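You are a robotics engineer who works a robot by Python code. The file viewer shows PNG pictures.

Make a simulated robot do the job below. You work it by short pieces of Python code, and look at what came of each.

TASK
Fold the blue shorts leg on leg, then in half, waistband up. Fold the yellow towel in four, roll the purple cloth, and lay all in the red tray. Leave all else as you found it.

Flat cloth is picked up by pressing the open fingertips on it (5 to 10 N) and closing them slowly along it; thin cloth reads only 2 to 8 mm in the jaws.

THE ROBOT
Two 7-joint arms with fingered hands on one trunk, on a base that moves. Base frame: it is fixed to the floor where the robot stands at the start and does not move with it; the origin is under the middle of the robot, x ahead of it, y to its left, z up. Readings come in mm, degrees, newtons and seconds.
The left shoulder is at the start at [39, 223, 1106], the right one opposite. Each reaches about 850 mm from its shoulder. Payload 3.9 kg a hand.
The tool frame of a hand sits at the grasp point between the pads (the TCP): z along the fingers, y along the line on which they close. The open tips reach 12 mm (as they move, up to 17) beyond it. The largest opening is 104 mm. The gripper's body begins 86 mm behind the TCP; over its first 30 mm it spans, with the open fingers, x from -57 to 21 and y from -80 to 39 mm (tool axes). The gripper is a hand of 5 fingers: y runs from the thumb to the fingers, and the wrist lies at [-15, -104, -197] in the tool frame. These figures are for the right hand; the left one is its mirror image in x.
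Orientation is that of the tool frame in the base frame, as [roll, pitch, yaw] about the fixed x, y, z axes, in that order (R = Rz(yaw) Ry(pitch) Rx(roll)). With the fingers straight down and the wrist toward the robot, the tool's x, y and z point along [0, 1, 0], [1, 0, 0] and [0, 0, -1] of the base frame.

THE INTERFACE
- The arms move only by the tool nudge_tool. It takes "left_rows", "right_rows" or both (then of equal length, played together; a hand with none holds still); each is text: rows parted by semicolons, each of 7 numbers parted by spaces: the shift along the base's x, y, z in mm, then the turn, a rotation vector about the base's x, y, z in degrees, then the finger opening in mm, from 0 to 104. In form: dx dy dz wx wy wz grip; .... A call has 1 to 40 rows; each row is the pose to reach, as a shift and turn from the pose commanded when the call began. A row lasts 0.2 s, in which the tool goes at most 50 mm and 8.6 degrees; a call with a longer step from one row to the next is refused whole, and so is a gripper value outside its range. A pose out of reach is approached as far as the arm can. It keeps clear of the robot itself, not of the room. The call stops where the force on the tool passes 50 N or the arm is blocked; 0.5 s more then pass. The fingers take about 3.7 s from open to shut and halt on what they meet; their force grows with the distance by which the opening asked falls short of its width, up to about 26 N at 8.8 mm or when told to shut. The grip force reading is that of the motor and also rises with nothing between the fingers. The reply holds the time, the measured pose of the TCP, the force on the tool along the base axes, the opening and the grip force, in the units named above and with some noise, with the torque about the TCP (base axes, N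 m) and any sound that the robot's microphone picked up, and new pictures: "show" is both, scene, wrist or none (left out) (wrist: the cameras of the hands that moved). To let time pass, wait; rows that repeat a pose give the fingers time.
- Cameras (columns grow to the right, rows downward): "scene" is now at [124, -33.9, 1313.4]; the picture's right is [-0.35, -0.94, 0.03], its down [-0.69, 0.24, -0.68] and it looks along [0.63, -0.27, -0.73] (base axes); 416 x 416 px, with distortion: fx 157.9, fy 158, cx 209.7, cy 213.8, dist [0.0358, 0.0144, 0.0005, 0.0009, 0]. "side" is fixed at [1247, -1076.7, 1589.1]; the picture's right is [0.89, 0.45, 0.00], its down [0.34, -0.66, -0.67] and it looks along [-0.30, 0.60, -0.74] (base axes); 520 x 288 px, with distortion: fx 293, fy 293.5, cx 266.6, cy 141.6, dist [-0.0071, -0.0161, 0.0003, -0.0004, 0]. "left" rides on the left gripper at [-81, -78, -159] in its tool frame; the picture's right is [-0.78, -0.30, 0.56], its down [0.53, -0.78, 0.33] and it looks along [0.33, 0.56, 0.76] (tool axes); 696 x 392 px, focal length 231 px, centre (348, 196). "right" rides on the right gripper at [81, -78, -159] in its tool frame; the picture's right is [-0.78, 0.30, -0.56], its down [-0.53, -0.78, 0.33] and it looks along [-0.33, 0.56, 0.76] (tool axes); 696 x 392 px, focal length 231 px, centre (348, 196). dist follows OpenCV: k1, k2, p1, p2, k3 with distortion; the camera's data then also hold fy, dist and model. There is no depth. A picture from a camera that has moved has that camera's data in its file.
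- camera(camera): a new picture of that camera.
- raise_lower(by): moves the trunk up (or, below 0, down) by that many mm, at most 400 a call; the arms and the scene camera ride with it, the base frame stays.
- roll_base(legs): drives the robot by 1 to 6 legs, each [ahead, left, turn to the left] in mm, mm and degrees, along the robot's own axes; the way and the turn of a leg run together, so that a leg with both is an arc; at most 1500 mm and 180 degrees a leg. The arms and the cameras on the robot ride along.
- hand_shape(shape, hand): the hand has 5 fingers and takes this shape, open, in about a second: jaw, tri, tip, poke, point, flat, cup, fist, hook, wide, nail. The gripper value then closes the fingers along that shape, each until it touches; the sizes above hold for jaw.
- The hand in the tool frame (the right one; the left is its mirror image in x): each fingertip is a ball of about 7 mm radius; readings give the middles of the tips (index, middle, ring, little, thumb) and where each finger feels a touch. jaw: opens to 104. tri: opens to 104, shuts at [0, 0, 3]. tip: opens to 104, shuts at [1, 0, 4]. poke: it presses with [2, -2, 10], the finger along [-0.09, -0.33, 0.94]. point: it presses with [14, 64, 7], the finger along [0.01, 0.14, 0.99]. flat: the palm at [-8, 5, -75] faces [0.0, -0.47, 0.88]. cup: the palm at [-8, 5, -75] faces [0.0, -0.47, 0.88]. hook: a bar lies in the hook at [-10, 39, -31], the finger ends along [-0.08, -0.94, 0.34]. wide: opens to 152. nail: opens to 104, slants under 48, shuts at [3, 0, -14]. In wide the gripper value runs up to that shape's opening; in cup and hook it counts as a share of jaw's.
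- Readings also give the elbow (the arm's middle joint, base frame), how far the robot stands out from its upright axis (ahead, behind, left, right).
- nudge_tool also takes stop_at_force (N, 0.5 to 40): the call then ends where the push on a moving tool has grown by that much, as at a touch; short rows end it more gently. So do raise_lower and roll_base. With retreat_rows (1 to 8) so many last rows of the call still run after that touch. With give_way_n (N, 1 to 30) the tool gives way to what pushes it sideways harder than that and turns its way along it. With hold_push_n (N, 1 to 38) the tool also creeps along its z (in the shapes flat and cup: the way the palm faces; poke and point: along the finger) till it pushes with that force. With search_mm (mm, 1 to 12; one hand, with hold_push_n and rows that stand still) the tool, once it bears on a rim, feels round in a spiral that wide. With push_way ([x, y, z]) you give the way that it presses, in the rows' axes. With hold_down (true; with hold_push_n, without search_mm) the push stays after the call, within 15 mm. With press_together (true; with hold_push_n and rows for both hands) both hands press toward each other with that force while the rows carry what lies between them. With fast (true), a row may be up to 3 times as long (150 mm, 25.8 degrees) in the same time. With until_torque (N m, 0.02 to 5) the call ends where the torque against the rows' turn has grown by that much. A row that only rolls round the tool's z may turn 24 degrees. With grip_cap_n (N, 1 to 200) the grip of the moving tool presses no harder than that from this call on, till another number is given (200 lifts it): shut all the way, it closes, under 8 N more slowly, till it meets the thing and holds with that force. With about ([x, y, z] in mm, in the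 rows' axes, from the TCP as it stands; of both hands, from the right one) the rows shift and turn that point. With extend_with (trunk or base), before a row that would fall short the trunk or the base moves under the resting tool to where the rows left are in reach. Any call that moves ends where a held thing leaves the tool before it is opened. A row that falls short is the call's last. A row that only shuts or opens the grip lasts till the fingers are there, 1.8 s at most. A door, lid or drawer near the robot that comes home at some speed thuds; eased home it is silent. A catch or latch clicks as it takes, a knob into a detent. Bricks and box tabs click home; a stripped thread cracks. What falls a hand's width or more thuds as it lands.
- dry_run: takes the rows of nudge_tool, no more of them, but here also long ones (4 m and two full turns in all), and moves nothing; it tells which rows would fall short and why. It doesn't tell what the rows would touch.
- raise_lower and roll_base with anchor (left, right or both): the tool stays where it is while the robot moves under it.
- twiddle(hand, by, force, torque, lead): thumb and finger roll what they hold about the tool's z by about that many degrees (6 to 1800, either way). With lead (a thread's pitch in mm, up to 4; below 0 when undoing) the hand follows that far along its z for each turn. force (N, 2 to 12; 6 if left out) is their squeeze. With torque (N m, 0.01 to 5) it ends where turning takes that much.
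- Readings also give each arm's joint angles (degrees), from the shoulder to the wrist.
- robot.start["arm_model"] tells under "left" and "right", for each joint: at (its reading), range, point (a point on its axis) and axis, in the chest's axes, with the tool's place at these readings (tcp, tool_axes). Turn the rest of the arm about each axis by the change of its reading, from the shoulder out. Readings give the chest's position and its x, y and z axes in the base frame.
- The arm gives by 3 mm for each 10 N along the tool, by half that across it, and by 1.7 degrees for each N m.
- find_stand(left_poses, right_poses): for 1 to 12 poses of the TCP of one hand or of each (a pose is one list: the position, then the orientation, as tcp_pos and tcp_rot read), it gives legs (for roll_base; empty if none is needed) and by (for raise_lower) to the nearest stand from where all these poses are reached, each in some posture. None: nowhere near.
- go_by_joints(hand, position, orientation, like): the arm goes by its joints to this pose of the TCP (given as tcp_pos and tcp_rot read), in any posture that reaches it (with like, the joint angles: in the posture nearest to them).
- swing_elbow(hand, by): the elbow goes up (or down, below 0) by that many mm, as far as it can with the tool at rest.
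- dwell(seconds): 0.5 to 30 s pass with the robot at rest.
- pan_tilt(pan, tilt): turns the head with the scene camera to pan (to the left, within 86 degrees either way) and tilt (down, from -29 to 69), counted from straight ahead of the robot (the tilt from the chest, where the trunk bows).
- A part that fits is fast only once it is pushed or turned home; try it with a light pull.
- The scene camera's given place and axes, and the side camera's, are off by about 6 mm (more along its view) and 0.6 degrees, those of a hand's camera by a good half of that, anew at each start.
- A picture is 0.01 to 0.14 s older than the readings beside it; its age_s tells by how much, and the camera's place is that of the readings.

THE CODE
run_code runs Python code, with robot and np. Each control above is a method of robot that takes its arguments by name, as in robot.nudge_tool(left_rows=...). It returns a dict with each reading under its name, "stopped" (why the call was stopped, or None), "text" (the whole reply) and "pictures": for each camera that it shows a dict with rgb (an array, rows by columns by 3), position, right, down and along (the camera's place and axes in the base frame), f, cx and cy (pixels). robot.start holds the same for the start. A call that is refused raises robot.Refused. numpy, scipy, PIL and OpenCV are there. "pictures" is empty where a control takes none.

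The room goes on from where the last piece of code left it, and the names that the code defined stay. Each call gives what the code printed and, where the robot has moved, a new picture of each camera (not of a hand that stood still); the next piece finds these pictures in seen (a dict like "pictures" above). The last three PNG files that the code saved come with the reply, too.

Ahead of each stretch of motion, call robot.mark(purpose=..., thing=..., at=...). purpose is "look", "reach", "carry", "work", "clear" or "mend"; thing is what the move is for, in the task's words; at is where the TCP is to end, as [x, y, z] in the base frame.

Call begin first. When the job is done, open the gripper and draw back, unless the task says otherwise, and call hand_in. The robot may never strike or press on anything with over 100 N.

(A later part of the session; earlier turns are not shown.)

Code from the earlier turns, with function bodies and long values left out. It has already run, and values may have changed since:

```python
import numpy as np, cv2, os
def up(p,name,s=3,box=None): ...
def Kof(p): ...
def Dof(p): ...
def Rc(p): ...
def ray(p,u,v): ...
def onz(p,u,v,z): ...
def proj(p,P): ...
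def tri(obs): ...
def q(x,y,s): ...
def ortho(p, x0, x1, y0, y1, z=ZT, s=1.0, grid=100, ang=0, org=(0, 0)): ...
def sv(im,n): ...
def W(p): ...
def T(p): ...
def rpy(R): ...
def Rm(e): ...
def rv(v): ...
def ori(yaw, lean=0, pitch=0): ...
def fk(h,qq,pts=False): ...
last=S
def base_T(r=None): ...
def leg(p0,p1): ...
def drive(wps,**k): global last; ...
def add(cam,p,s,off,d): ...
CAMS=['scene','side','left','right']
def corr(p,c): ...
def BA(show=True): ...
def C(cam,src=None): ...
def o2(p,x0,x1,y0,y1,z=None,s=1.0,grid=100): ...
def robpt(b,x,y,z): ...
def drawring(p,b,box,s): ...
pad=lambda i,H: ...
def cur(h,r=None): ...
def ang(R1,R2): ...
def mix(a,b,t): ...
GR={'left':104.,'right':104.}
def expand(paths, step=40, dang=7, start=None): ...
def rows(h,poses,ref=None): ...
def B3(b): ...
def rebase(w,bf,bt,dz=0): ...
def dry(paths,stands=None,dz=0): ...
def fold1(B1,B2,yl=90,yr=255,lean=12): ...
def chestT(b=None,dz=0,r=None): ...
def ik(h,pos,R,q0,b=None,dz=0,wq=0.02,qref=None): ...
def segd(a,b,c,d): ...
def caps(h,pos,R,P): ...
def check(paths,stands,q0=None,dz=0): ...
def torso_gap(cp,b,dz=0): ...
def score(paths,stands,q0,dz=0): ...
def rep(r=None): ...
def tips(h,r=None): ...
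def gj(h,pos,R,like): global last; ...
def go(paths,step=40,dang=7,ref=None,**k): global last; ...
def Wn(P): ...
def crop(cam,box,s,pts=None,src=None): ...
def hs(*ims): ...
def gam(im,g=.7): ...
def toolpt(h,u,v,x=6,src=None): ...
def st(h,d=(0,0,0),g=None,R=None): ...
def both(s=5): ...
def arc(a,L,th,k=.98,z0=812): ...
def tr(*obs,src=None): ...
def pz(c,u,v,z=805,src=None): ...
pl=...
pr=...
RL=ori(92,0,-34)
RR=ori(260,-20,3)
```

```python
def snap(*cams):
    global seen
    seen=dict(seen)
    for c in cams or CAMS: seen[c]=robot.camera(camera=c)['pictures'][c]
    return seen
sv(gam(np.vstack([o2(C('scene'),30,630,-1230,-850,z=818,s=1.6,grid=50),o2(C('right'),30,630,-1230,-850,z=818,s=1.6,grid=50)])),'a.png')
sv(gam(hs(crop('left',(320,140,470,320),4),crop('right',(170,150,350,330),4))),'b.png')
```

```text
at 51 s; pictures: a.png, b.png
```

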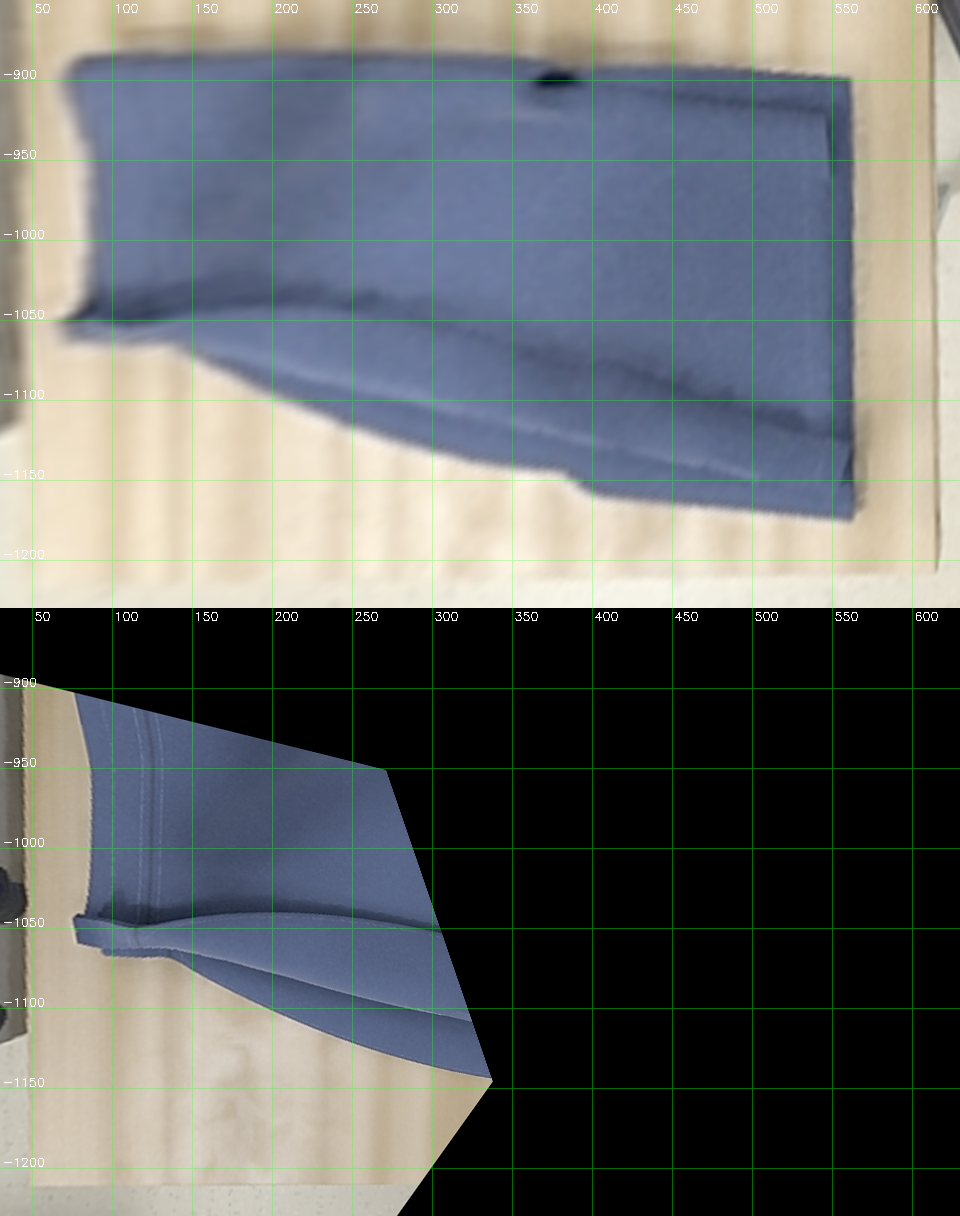

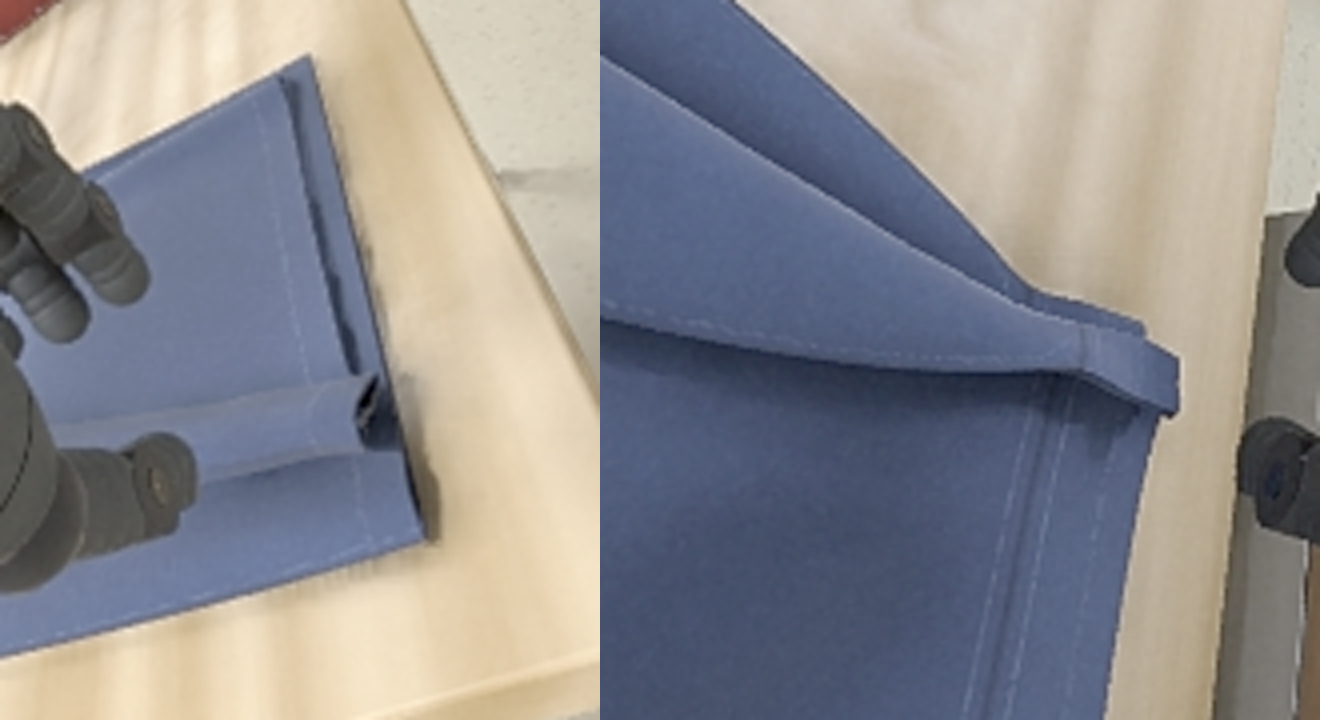

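```python
Rk=ori(77,0,5);n=np.array([-.225,-.974,0]);p0=np.array([312,-1088,827.])
pl=[((420,-1130,900),ori(85,0,-8),80),(p0+[0,0,35],Rk,104),(p0+[0,0,35],Rk,104),(p0,Rk,104),(p0+n*55,Rk,104),(p0+n*80+[0,0,6],Rk,104),(p0+n*120+[0,0,12],Rk,104),(p0+n*135+[0,0,70],Rk,80)]
rr_=((135,-905,910),ori(215,-5,0),50)
pr=[((135,-970,915),ori(232,-12,0),40)]+[rr_]*7
print(score({'left':pl,'right':pr},[base_T()]*8,{h:last[h+'_joint angles'] for h in GR}))
robot.mark(purpose='mend',thing='blue shorts',at=W(p0+n*120).tolist())
go({'left':pl,'right':pr},step=[30,25,20,12,12,12,14,25]);rep()
snap('scene')
sv(gam(o2(C('scene'),30,630,-1230,-850,z=812,s=1.6,grid=50)),'a.png')
```

```text
{'err': 25, 'gap': 128, 'torso': 218, 'marg': 5}
t 56.3 stopped: None base [ 807.4 -807.2 -155.3] chest z 1109.1
left [  299.3 -1141.4   826.8] y [ 0.22  0.97 -0.08] z [-0.02 -0.08 -1.  ] F [ 0.3 -0.1  0.4] w 101.4 gf 0.0 q [89, -6, -68, 0, 95, -100, -120]
right [ 135.1 -905.5  909.6] y [-0.82 -0.57  0.01] z [-0.05  0.07 -1.  ] F [ 0.  -0.1  0.1] w 48.1 gf 0.1 q [76, 32, -56, 82, 46, -78, 28]
  * left hand out of reach, approached as far as the arm can : row 20 (row 20: joint 4 at its end (1 is at the shoulder); short by 9.0 mm and 0.0 degrees)
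  * left joints allow a turn about the tool's z of : [0.0, 0.0]
  * right joints allow a turn about the tool's z of : [110.0, -80.0]
at 56 s; pictures: scene, right, left, side, a.png
```

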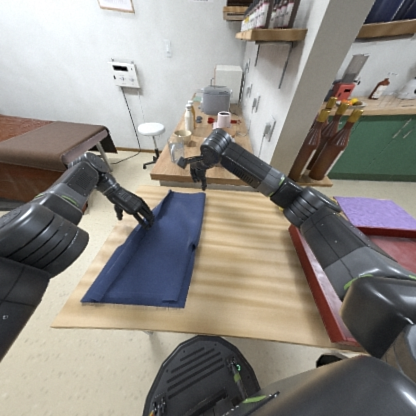

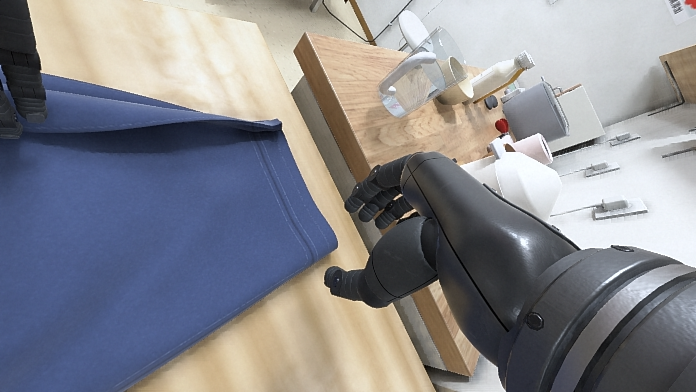

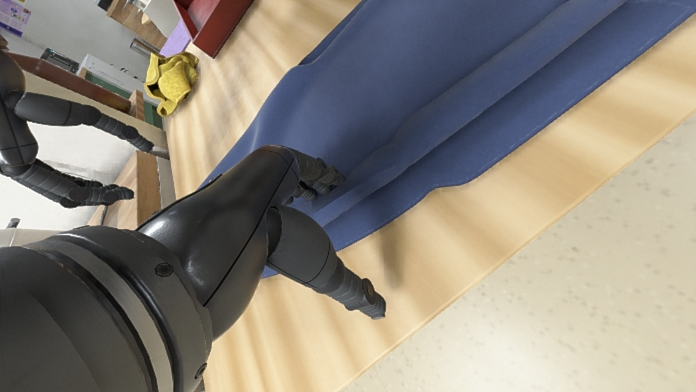

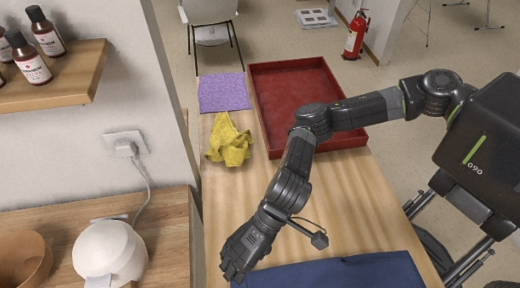

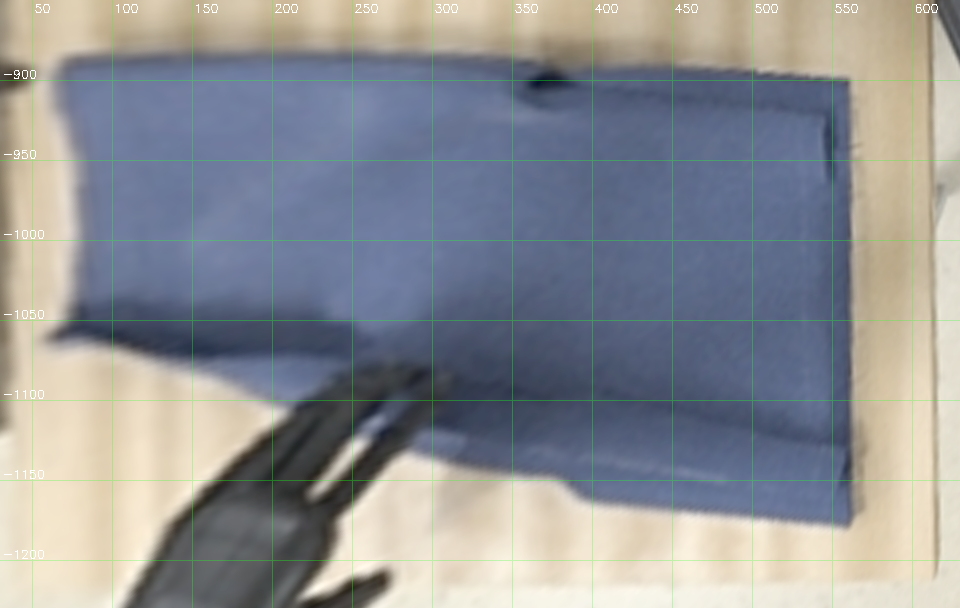

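```python
def byfinger(f,R,g,off=(5,59,4)): return (np.array(f)-R@np.array(off),R,g)
p,R=cur('left');f0=p+R@np.array([5,59,4]);print(f0)
pl=[byfinger(f0+n*10+[4,0,2],ori(88,5,5),104),byfinger(f0+n*35+[12,0,9],ori(100,8,5),104),byfinger(f0+n*70+[22,0,15],ori(110,10,5),104),byfinger(f0+n*85+[28,0,70],ori(120,10,3),80)]
print(pl[0][1][:,2]);sc_=score({'left':pl},[base_T()]*4,{'left':[85,0,-68,25,95,-95,-100]});print(sc_);d=dry({'left':pl});print(d)
if 'every row' in d:
    go({'left':pl},step=[12,12,14,25]);rep()
    snap('scene');sv(gam(o2(C('scene'),30,630,-1230,-850,z=812,s=1.6,grid=50)),'a.png')
```

```text
[  307.38095186 -1083.28522652   817.85963691]
[-0.08981289 -0.08407253 -0.99240388]
{'err': 0, 'gap': 1000000000, 'torso': 250, 'marg': 26}
every row is in reach
t 60.1 stopped: None base [ 807.4 -807.2 -155.3] chest z 1110.2
left [  352.  -1212.5   894. ] y [-0.5   0.86 -0.06] z [-0.12 -0.14 -0.98] F [ 0.4 -0.3  0.2] w 81.0 gf 0.0 q [76, 39, -59, 79, 92, -76, -54]
right [ 135.2 -906.3  909.9] y [-0.82 -0.57  0.01] z [-0.05  0.07 -1.  ] F [ 0.3 -0.1  0.3] w 48.1 gf 0.1 q [76, 32, -56, 82, 46, -78, 28]
  * left joints allow a turn about the tool's z of : [120.0, -210.0]
at 60 s; pictures: scene, left, side, a.png
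```

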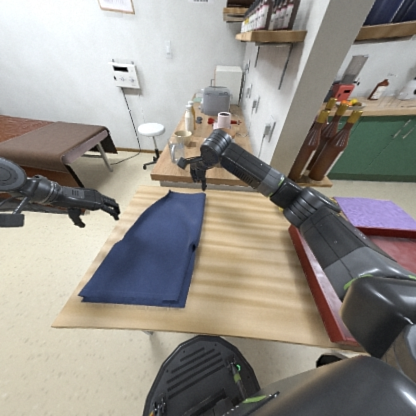

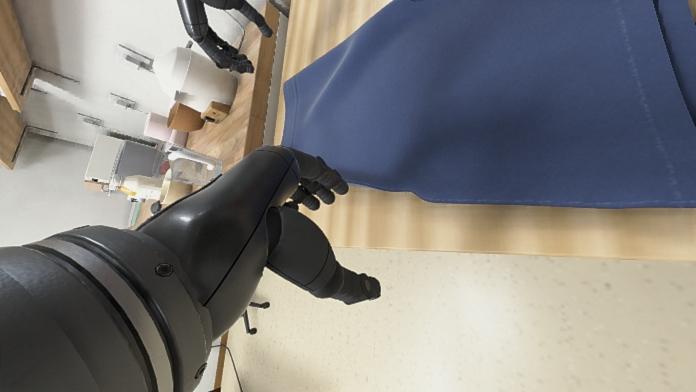

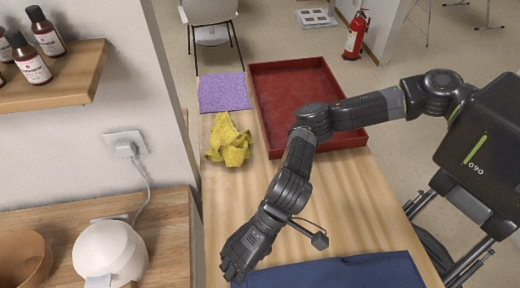

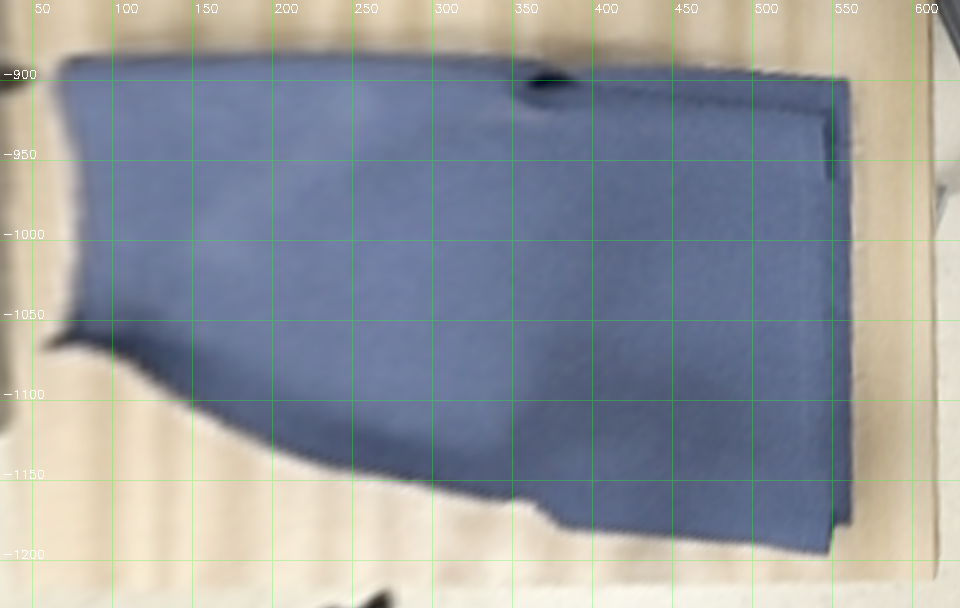

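```python
B3_=[785,-965,180]
pre={'left':[((112,-1040,875),ori(152),52)],'right':[((112,-905,875),ori(208),52)]}
qn={h:last[h+'_joint angles'] for h in GR}
print(score({'left':[((100,-1040,813),ori(152),52)],'right':[((100,-905,813),ori(208),52)]},[B3_],qn))
o=check({'left':[((100,-1040,813),ori(152),52)],'right':[((100,-905,813),ori(208),52)]},[B3_])
robot.mark(purpose='reach',thing='blue shorts',at=W([100,-1040,813]).tolist())
drive([B3_]);d=dry(pre);print(d)
if 'every row' in d: go(pre,step=25);rep()
```

```text
{'err': 0, 'gap': 21, 'torso': 229, 'marg': 36}
0  l e0 q[73, 16, -62, 58, 55, -59, 8] elb[442, -1262, 992] r e0 q[72, 13, -58, 57, 52, -60, 8] elb[443, -685, 986] gap 21
[[56.1, 150.5, -24.7]] None [ 781.  -964.2 -180.3]
every row is in reach
t 64.8 stopped: None base [ 781.  -964.3 -180.3] chest z 1110.1
left [  112.1 -1039.8   875.1] y [-0.89  0.46  0.  ] z [-0. -0. -1.] F [ 0.1 -0.2  0.2] w 51.1 gf 0.1 q [80, 21, -66, 67, 59, -64, 15]
right [ 112.3 -904.2  874.7] y [-0.88 -0.47  0.  ] z [-0.  0. -1.] F [-0.1  0.1  0.1] w 51.1 gf 0.1 q [76, 16, -57, 65, 52, -68, 12]
  * left joints allow a turn about the tool's z of : [50.0, -90.0]
  * right joints allow a turn about the tool's z of : [90.0, -50.0]
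at 65 s; pictures: scene, right, left, side
```

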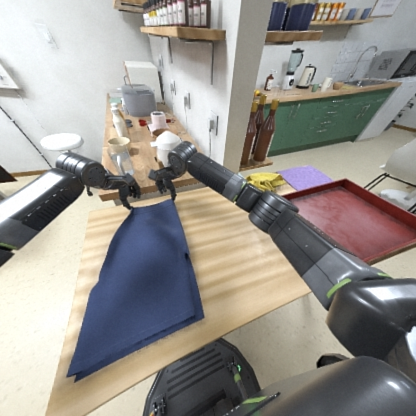

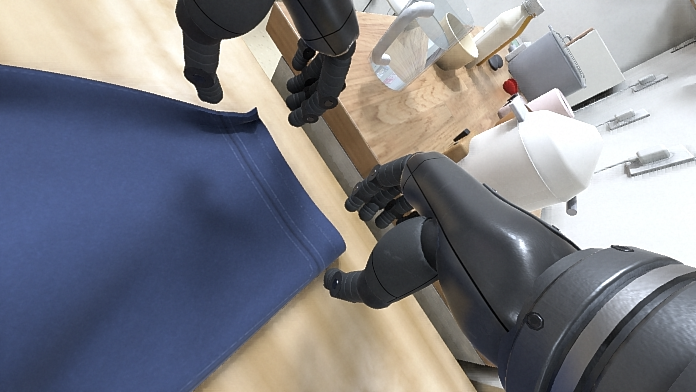

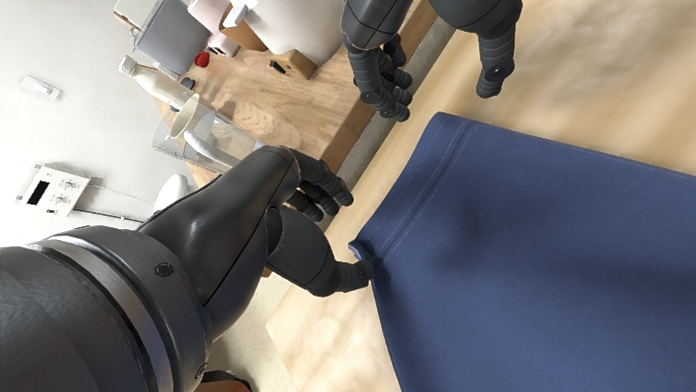

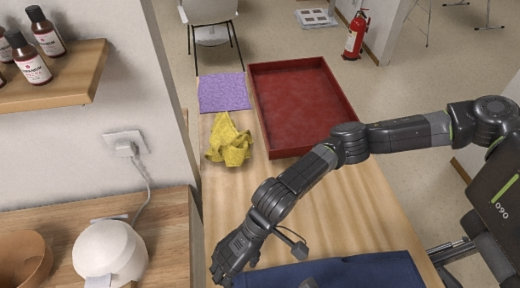

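```python
sv(gam(hs(o2(C('left'),20,220,-1110,-850,z=812,s=3,grid=50),o2(C('right'),20,220,-1110,-850,z=812,s=3,grid=50))),'a.png')
sv(gam(hs(crop('left',(320,100,500,300),4),crop('right',(190,90,370,300),4))),'b.png')
print('corner',tr(('left',348,244),('right',257,107)),'crease',tr(('left',438,112),('right',346,247)))
for h in GR: print(tips(h))
```

```text
corner (array([   86.5, -1057.4,   832. ]), [0.6, 0.6]) crease (array([  81.1, -884. ,  818.9]), [0.0, 0.0])
[[   85.9 -1019.2   871.3]
 [   77.9 -1034.    871.9]
 [   70.4 -1047.5   875. ]
 [   60.6 -1059.6   886.8]
 [  140.9 -1055.5   871.9]]
[[  86.1 -925.1  870.6]
 [  78.3 -910.   870.1]
 [  70.3 -894.9  874.8]
 [  61.6 -883.3  886.7]
 [ 142.6 -888.6  871.1]]
at 65 s; pictures: a.png, b.png
```

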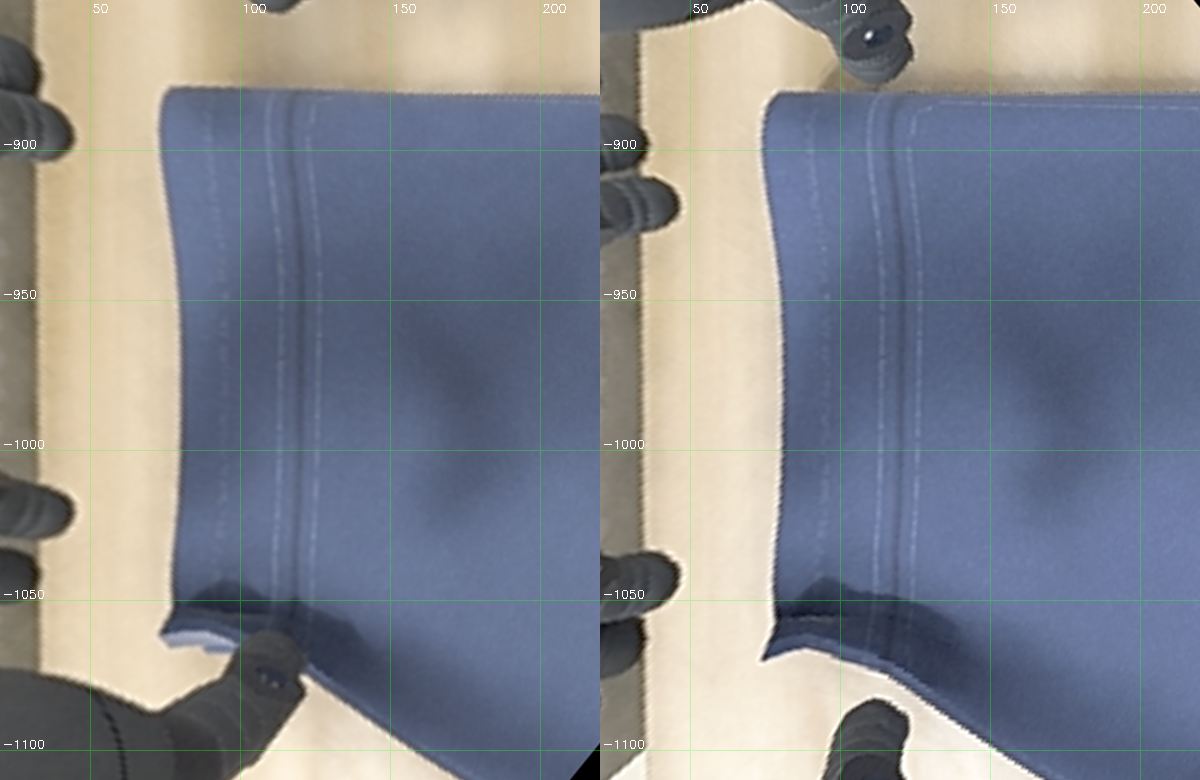

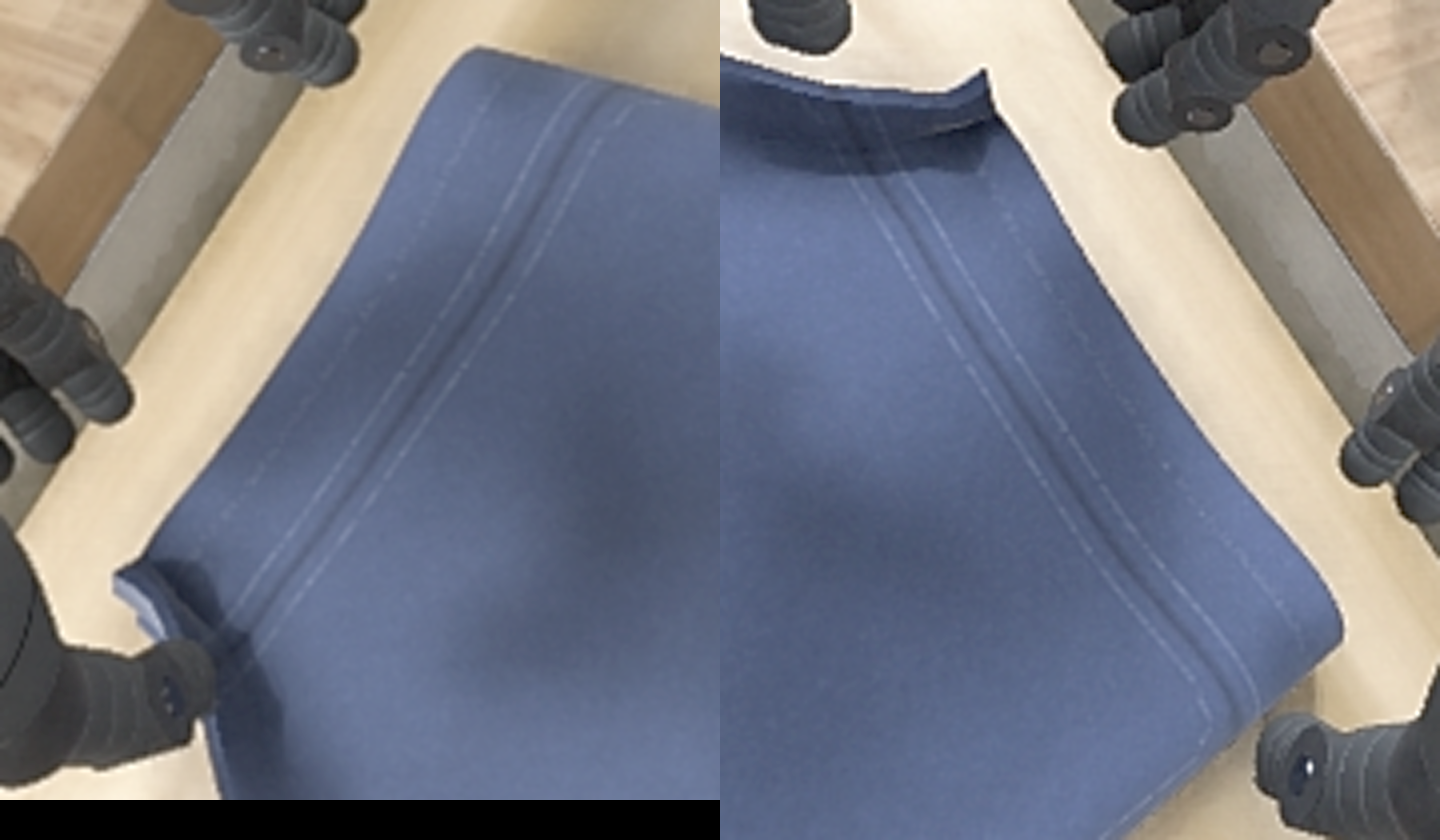

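```python
robot.mark(purpose='reach',thing='blue shorts',at=W([98,-1033,814]).tolist())
go({'left':[((98,-1033,828),ori(153,0,2),52)],'right':[((98,-910,828),ori(207,0,2),52)]},step=16)
def press(hands,n=6,F=7): return go({h:[st(h)]*n for h in hands},hold_push_n=F)
def shut(hands,F=7,stp=6,d=None):
    g0=max(GR[h] for h in hands);n=int(np.ceil(g0/stp));fr=[1-(i+1)/n for i in range(n)]+[0,0]
    return go({h:[st(h,d=(np.array(d[h])*(1-f) if d else (0,0,0)),g=(GR[h]*f if GR[h]*f>=7 else 0)) for f in fr] for h in hands},hold_push_n=F)
press(['left','right'],7,8);rep()
for h in GR: print(tips(h))
snap('left','right');sv(both(),'a.png')
```

```text
t 68.5 stopped: None base [ 780.9 -964.3 -180.3] chest z 1110.2
left [   98.8 -1032.4   814. ] y [-0.89  0.46 -0.04] z [ 0.03 -0.02 -1.  ] F [-1.1  0.5  8.1] w 51.4 gf 0.0 q [76, 15, -66, 55, 58, -59, 10]
right [  98.4 -909.4  813.1] y [-0.89 -0.45 -0.03] z [ 0.03  0.01 -1.  ] F [-0.8 -0.1  7.3] w 51.1 gf 0.1 q [73, 10, -58, 53, 51, -62, 8]
  * left_mean force : [-0.18, -0.36, 3.19]
  * right_mean force : [-0.16, -0.4, 2.9]
  * left joints allow a turn about the tool's z of : [30.0, -80.0]
  * right joints allow a turn about the tool's z of : [70.0, -30.0]
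[[   72.7 -1012.1   808.9]
 [   64.7 -1026.9   809.4]
 [   57.2 -1040.5   812.6]
 [   47.1 -1052.4   824.3]
 [  127.6 -1048.2   812.6]]
[[  72.  -929.8  807.9]
 [  64.5 -914.5  807.3]
 [  56.6 -899.4  812. ]
 [  47.7 -887.8  823.6]
 [ 127.3 -893.1  811.4]]
at 68 s; pictures: scene, right, left, side, a.png
```

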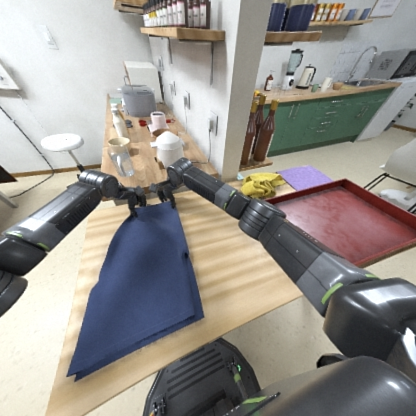

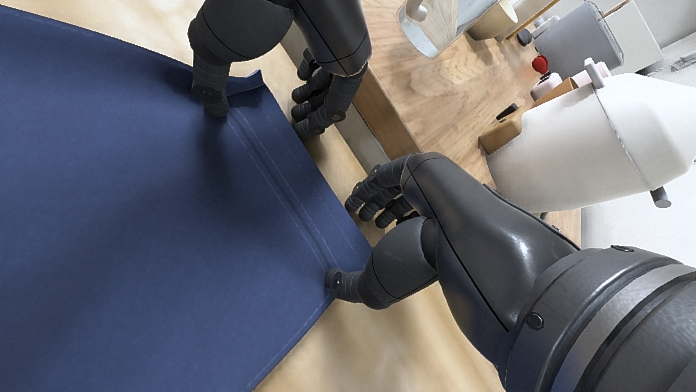

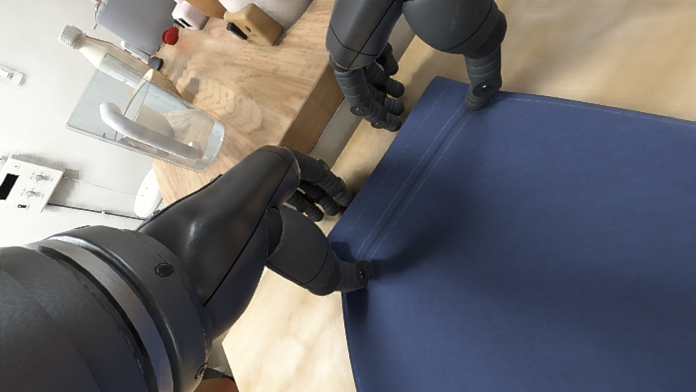

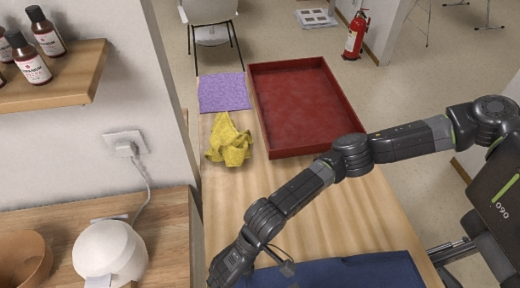

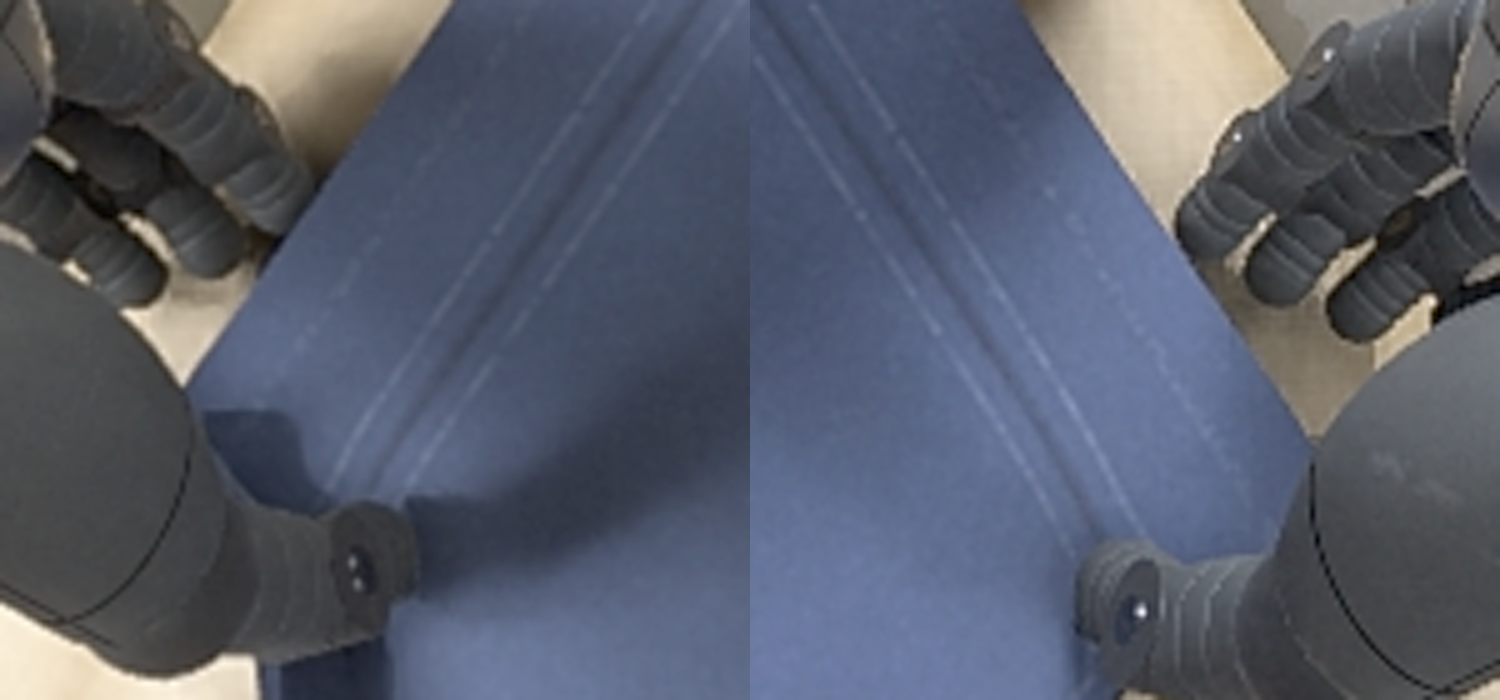

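```python
robot.mark(purpose='work',thing='blue shorts',at=W([98,-1033,814]).tolist())
shut(['left','right'],8);rep()
for h in GR: print(tips(h))
go({'left':[((108,-1033,880),ori(153,0,-8),0)],'right':[((108,-910,880),ori(207,0,-8),0)]},step=16);rep()
snap('left','right');sv(gam(hs(crop('left',(290,40,520,330),3),crop('right',(170,40,400,330),3))),'a.png')
```

```text
t 72.4 stopped: None base [ 780.9 -964.4 -180.3] chest z 1110.2
left [   98.  -1033.8   813.3] y [-0.89  0.46 -0.03] z [ 0.03 -0.02 -1.  ] F [-0.6 -2.5  8.4] w 6.3 gf 26.3 q [76, 15, -66, 55, 58, -59, 10]
right [  98.3 -910.7  811.5] y [-0.89 -0.46 -0.03] z [ 0.03  0.01 -1.  ] F [ 1.3 -0.5  9. ] w 7.8 gf 25.9 q [73, 10, -58, 53, 51, -61, 8]
  * left_mean force : [1.94, -0.55, 7.88]
  * right_mean force : [0.59, 1.03, 7.54]
  * left joints allow a turn about the tool's z of : [30.0, -80.0]
  * right joints allow a turn about the tool's z of : [70.0, -30.0]
[[   91.6 -1022.9   808.8]
 [   84.2 -1038.8   810.1]
 [   80.6 -1055.1   812. ]
 [   71.5 -1066.5   824.8]
 [  102.3 -1033.9   813.5]]
[[  89.9 -920.5  808.2]
 [  85.  -902.9  809.7]
 [  79.7 -888.5  809.9]
 [  70.4 -876.5  822.2]
 [  99.4 -910.3  812.6]]
t 74.0 stopped: None base [ 781.  -964.3 -180.3] chest z 1110.1
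left [  109.2 -1032.7   874.6] y [-0.88  0.45  0.13] z [-0.11  0.07 -0.99] F [ 0.2 -0.5  0.1] w 0.4 gf 25.9 q [75, 23, -63, 73, 53, -58, 19]
right [ 108.3 -907.7  874.8] y [-0.88 -0.45  0.13] z [-0.12 -0.05 -0.99] F [ 0.3 -0.7 -0.4] w 7.4 gf 26.2 q [71, 18, -55, 72, 47, -63, 15]
  * left joints allow a turn about the tool's z of : [60.0, -110.0]
  * right joints allow a turn about the tool's z of : [100.0, -60.0]
at 74 s; pictures: scene, right, left, side, a.png
```

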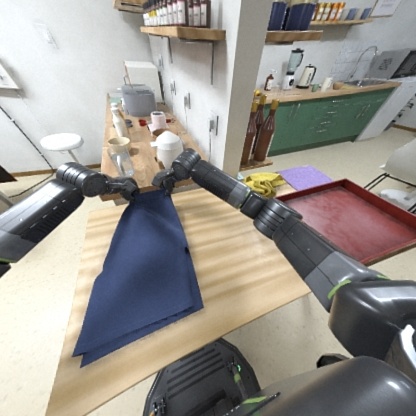

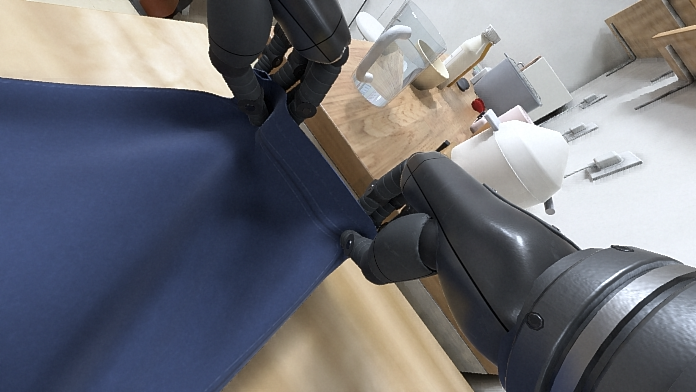

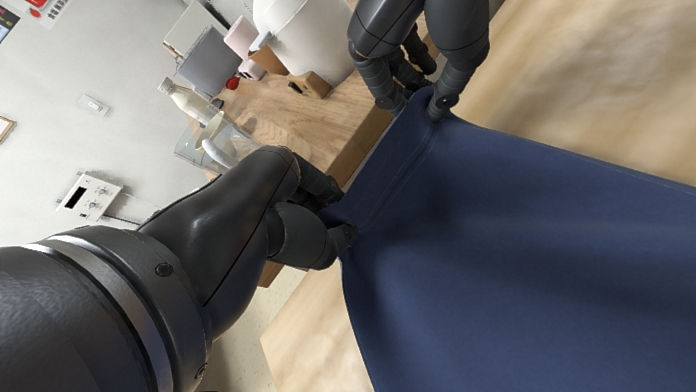

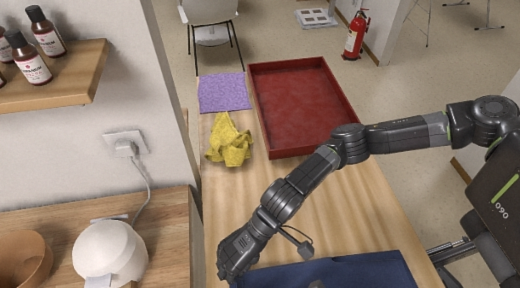

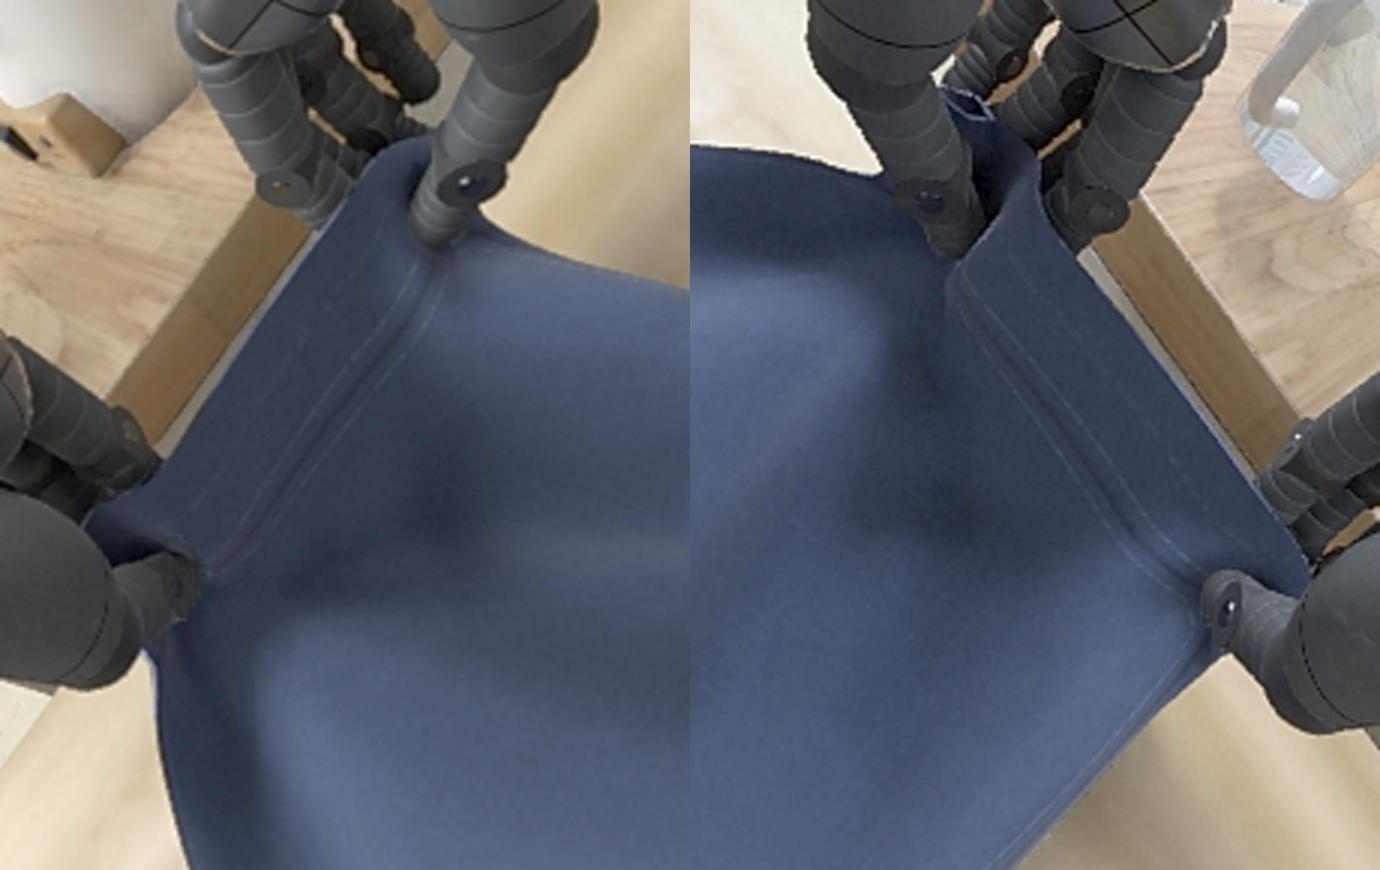

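```python
sv(gam(hs(crop('scene',(90,165,200,260),8),crop('left',(260,180,400,392),4)),.6),'a.png')
sv(gam(hs(o2(C('scene'),30,630,-1230,-850,z=808,s=1.4,grid=50),crop('right',(180,40,340,170),4)),.6),'b.png')
print(last['left_fingertips'],last['right_fingertips'])
```

```text
[[-8.4, 9.9, 5.1], [13.0, 8.7, 4.6], [27.2, 2.6, -0.3], [42.6, 3.7, -11.6], [1.8, -0.1, -0.3]] [[2.5, 11.9, 4.4], [-10.3, 9.3, 2.5], [-27.9, 5.7, 1.1], [-43.7, 8.4, -12.4], [0.2, -1.2, -1.1]]
at 74 s; pictures: a.png, b.png
```

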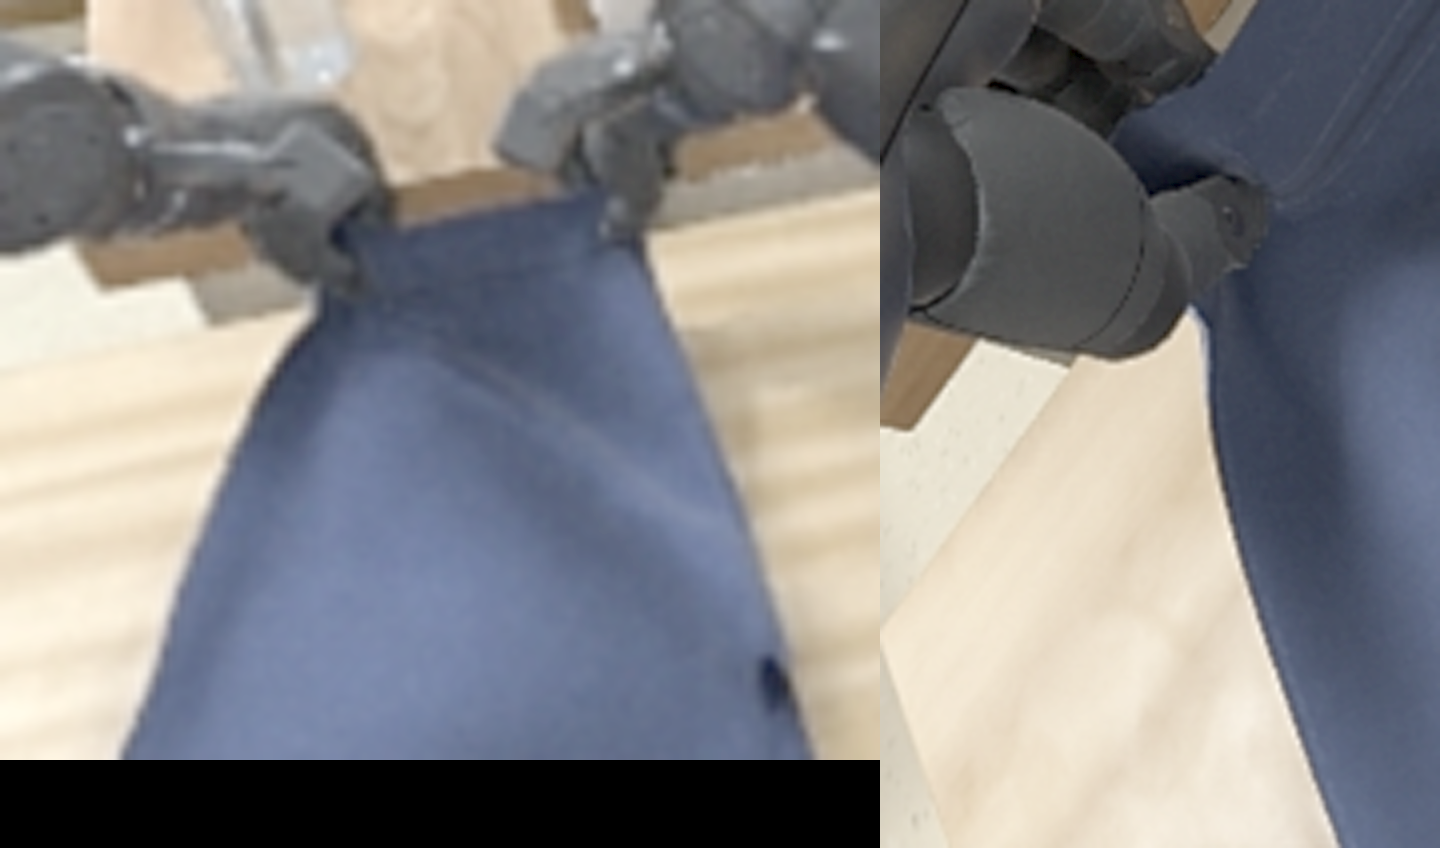

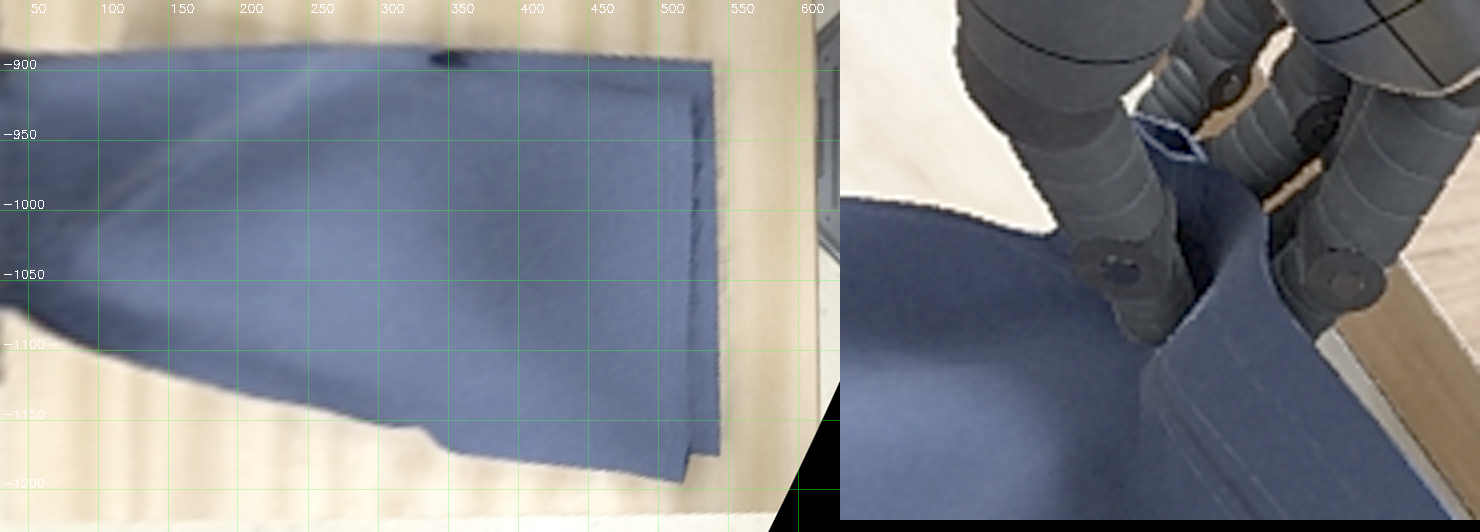

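```python
robot.mark(purpose='mend',thing='blue shorts',at=W([105,-1033,835]).tolist())
RL=ori(153,0,0);RR=ori(207,0,0)
go({'left':[((112,-1033,826),RL,0),((112,-1033,828),RL,30),((100,-1035,850),RL,64),((100,-1035,850),RL,64)],
    'right':[((108,-909,828),RR,0)]*4},step=16);rep()
snap('left','right');sv(gam(hs(crop('left',(290,100,480,330),4),crop('right',(170,40,400,270),4)),.6),'a.png')
```

```text
t 76.2 stopped: None base [ 780.9 -964.4 -180.3] chest z 1110.1
left [   99.7 -1034.7   850. ] y [-0.89  0.46  0.01] z [-0.01  0.   -1.  ] F [ 0.1 -0.4  0.1] w 58.5 gf 0.0 q [78, 18, -66, 62, 58, -61, 13]
right [ 107.9 -909.7  827.6] y [-0.89 -0.45  0.  ] z [-0. -0. -1.] F [-0.4  0.2  0.4] w 7.4 gf 25.6 q [71, 13, -56, 62, 48, -64, 12]
  * left joints allow a turn about the tool's z of : [40.0, -90.0]
  * right joints allow a turn about the tool's z of : [80.0, -40.0]
at 76 s; pictures: scene, right, left, side, a.png
```

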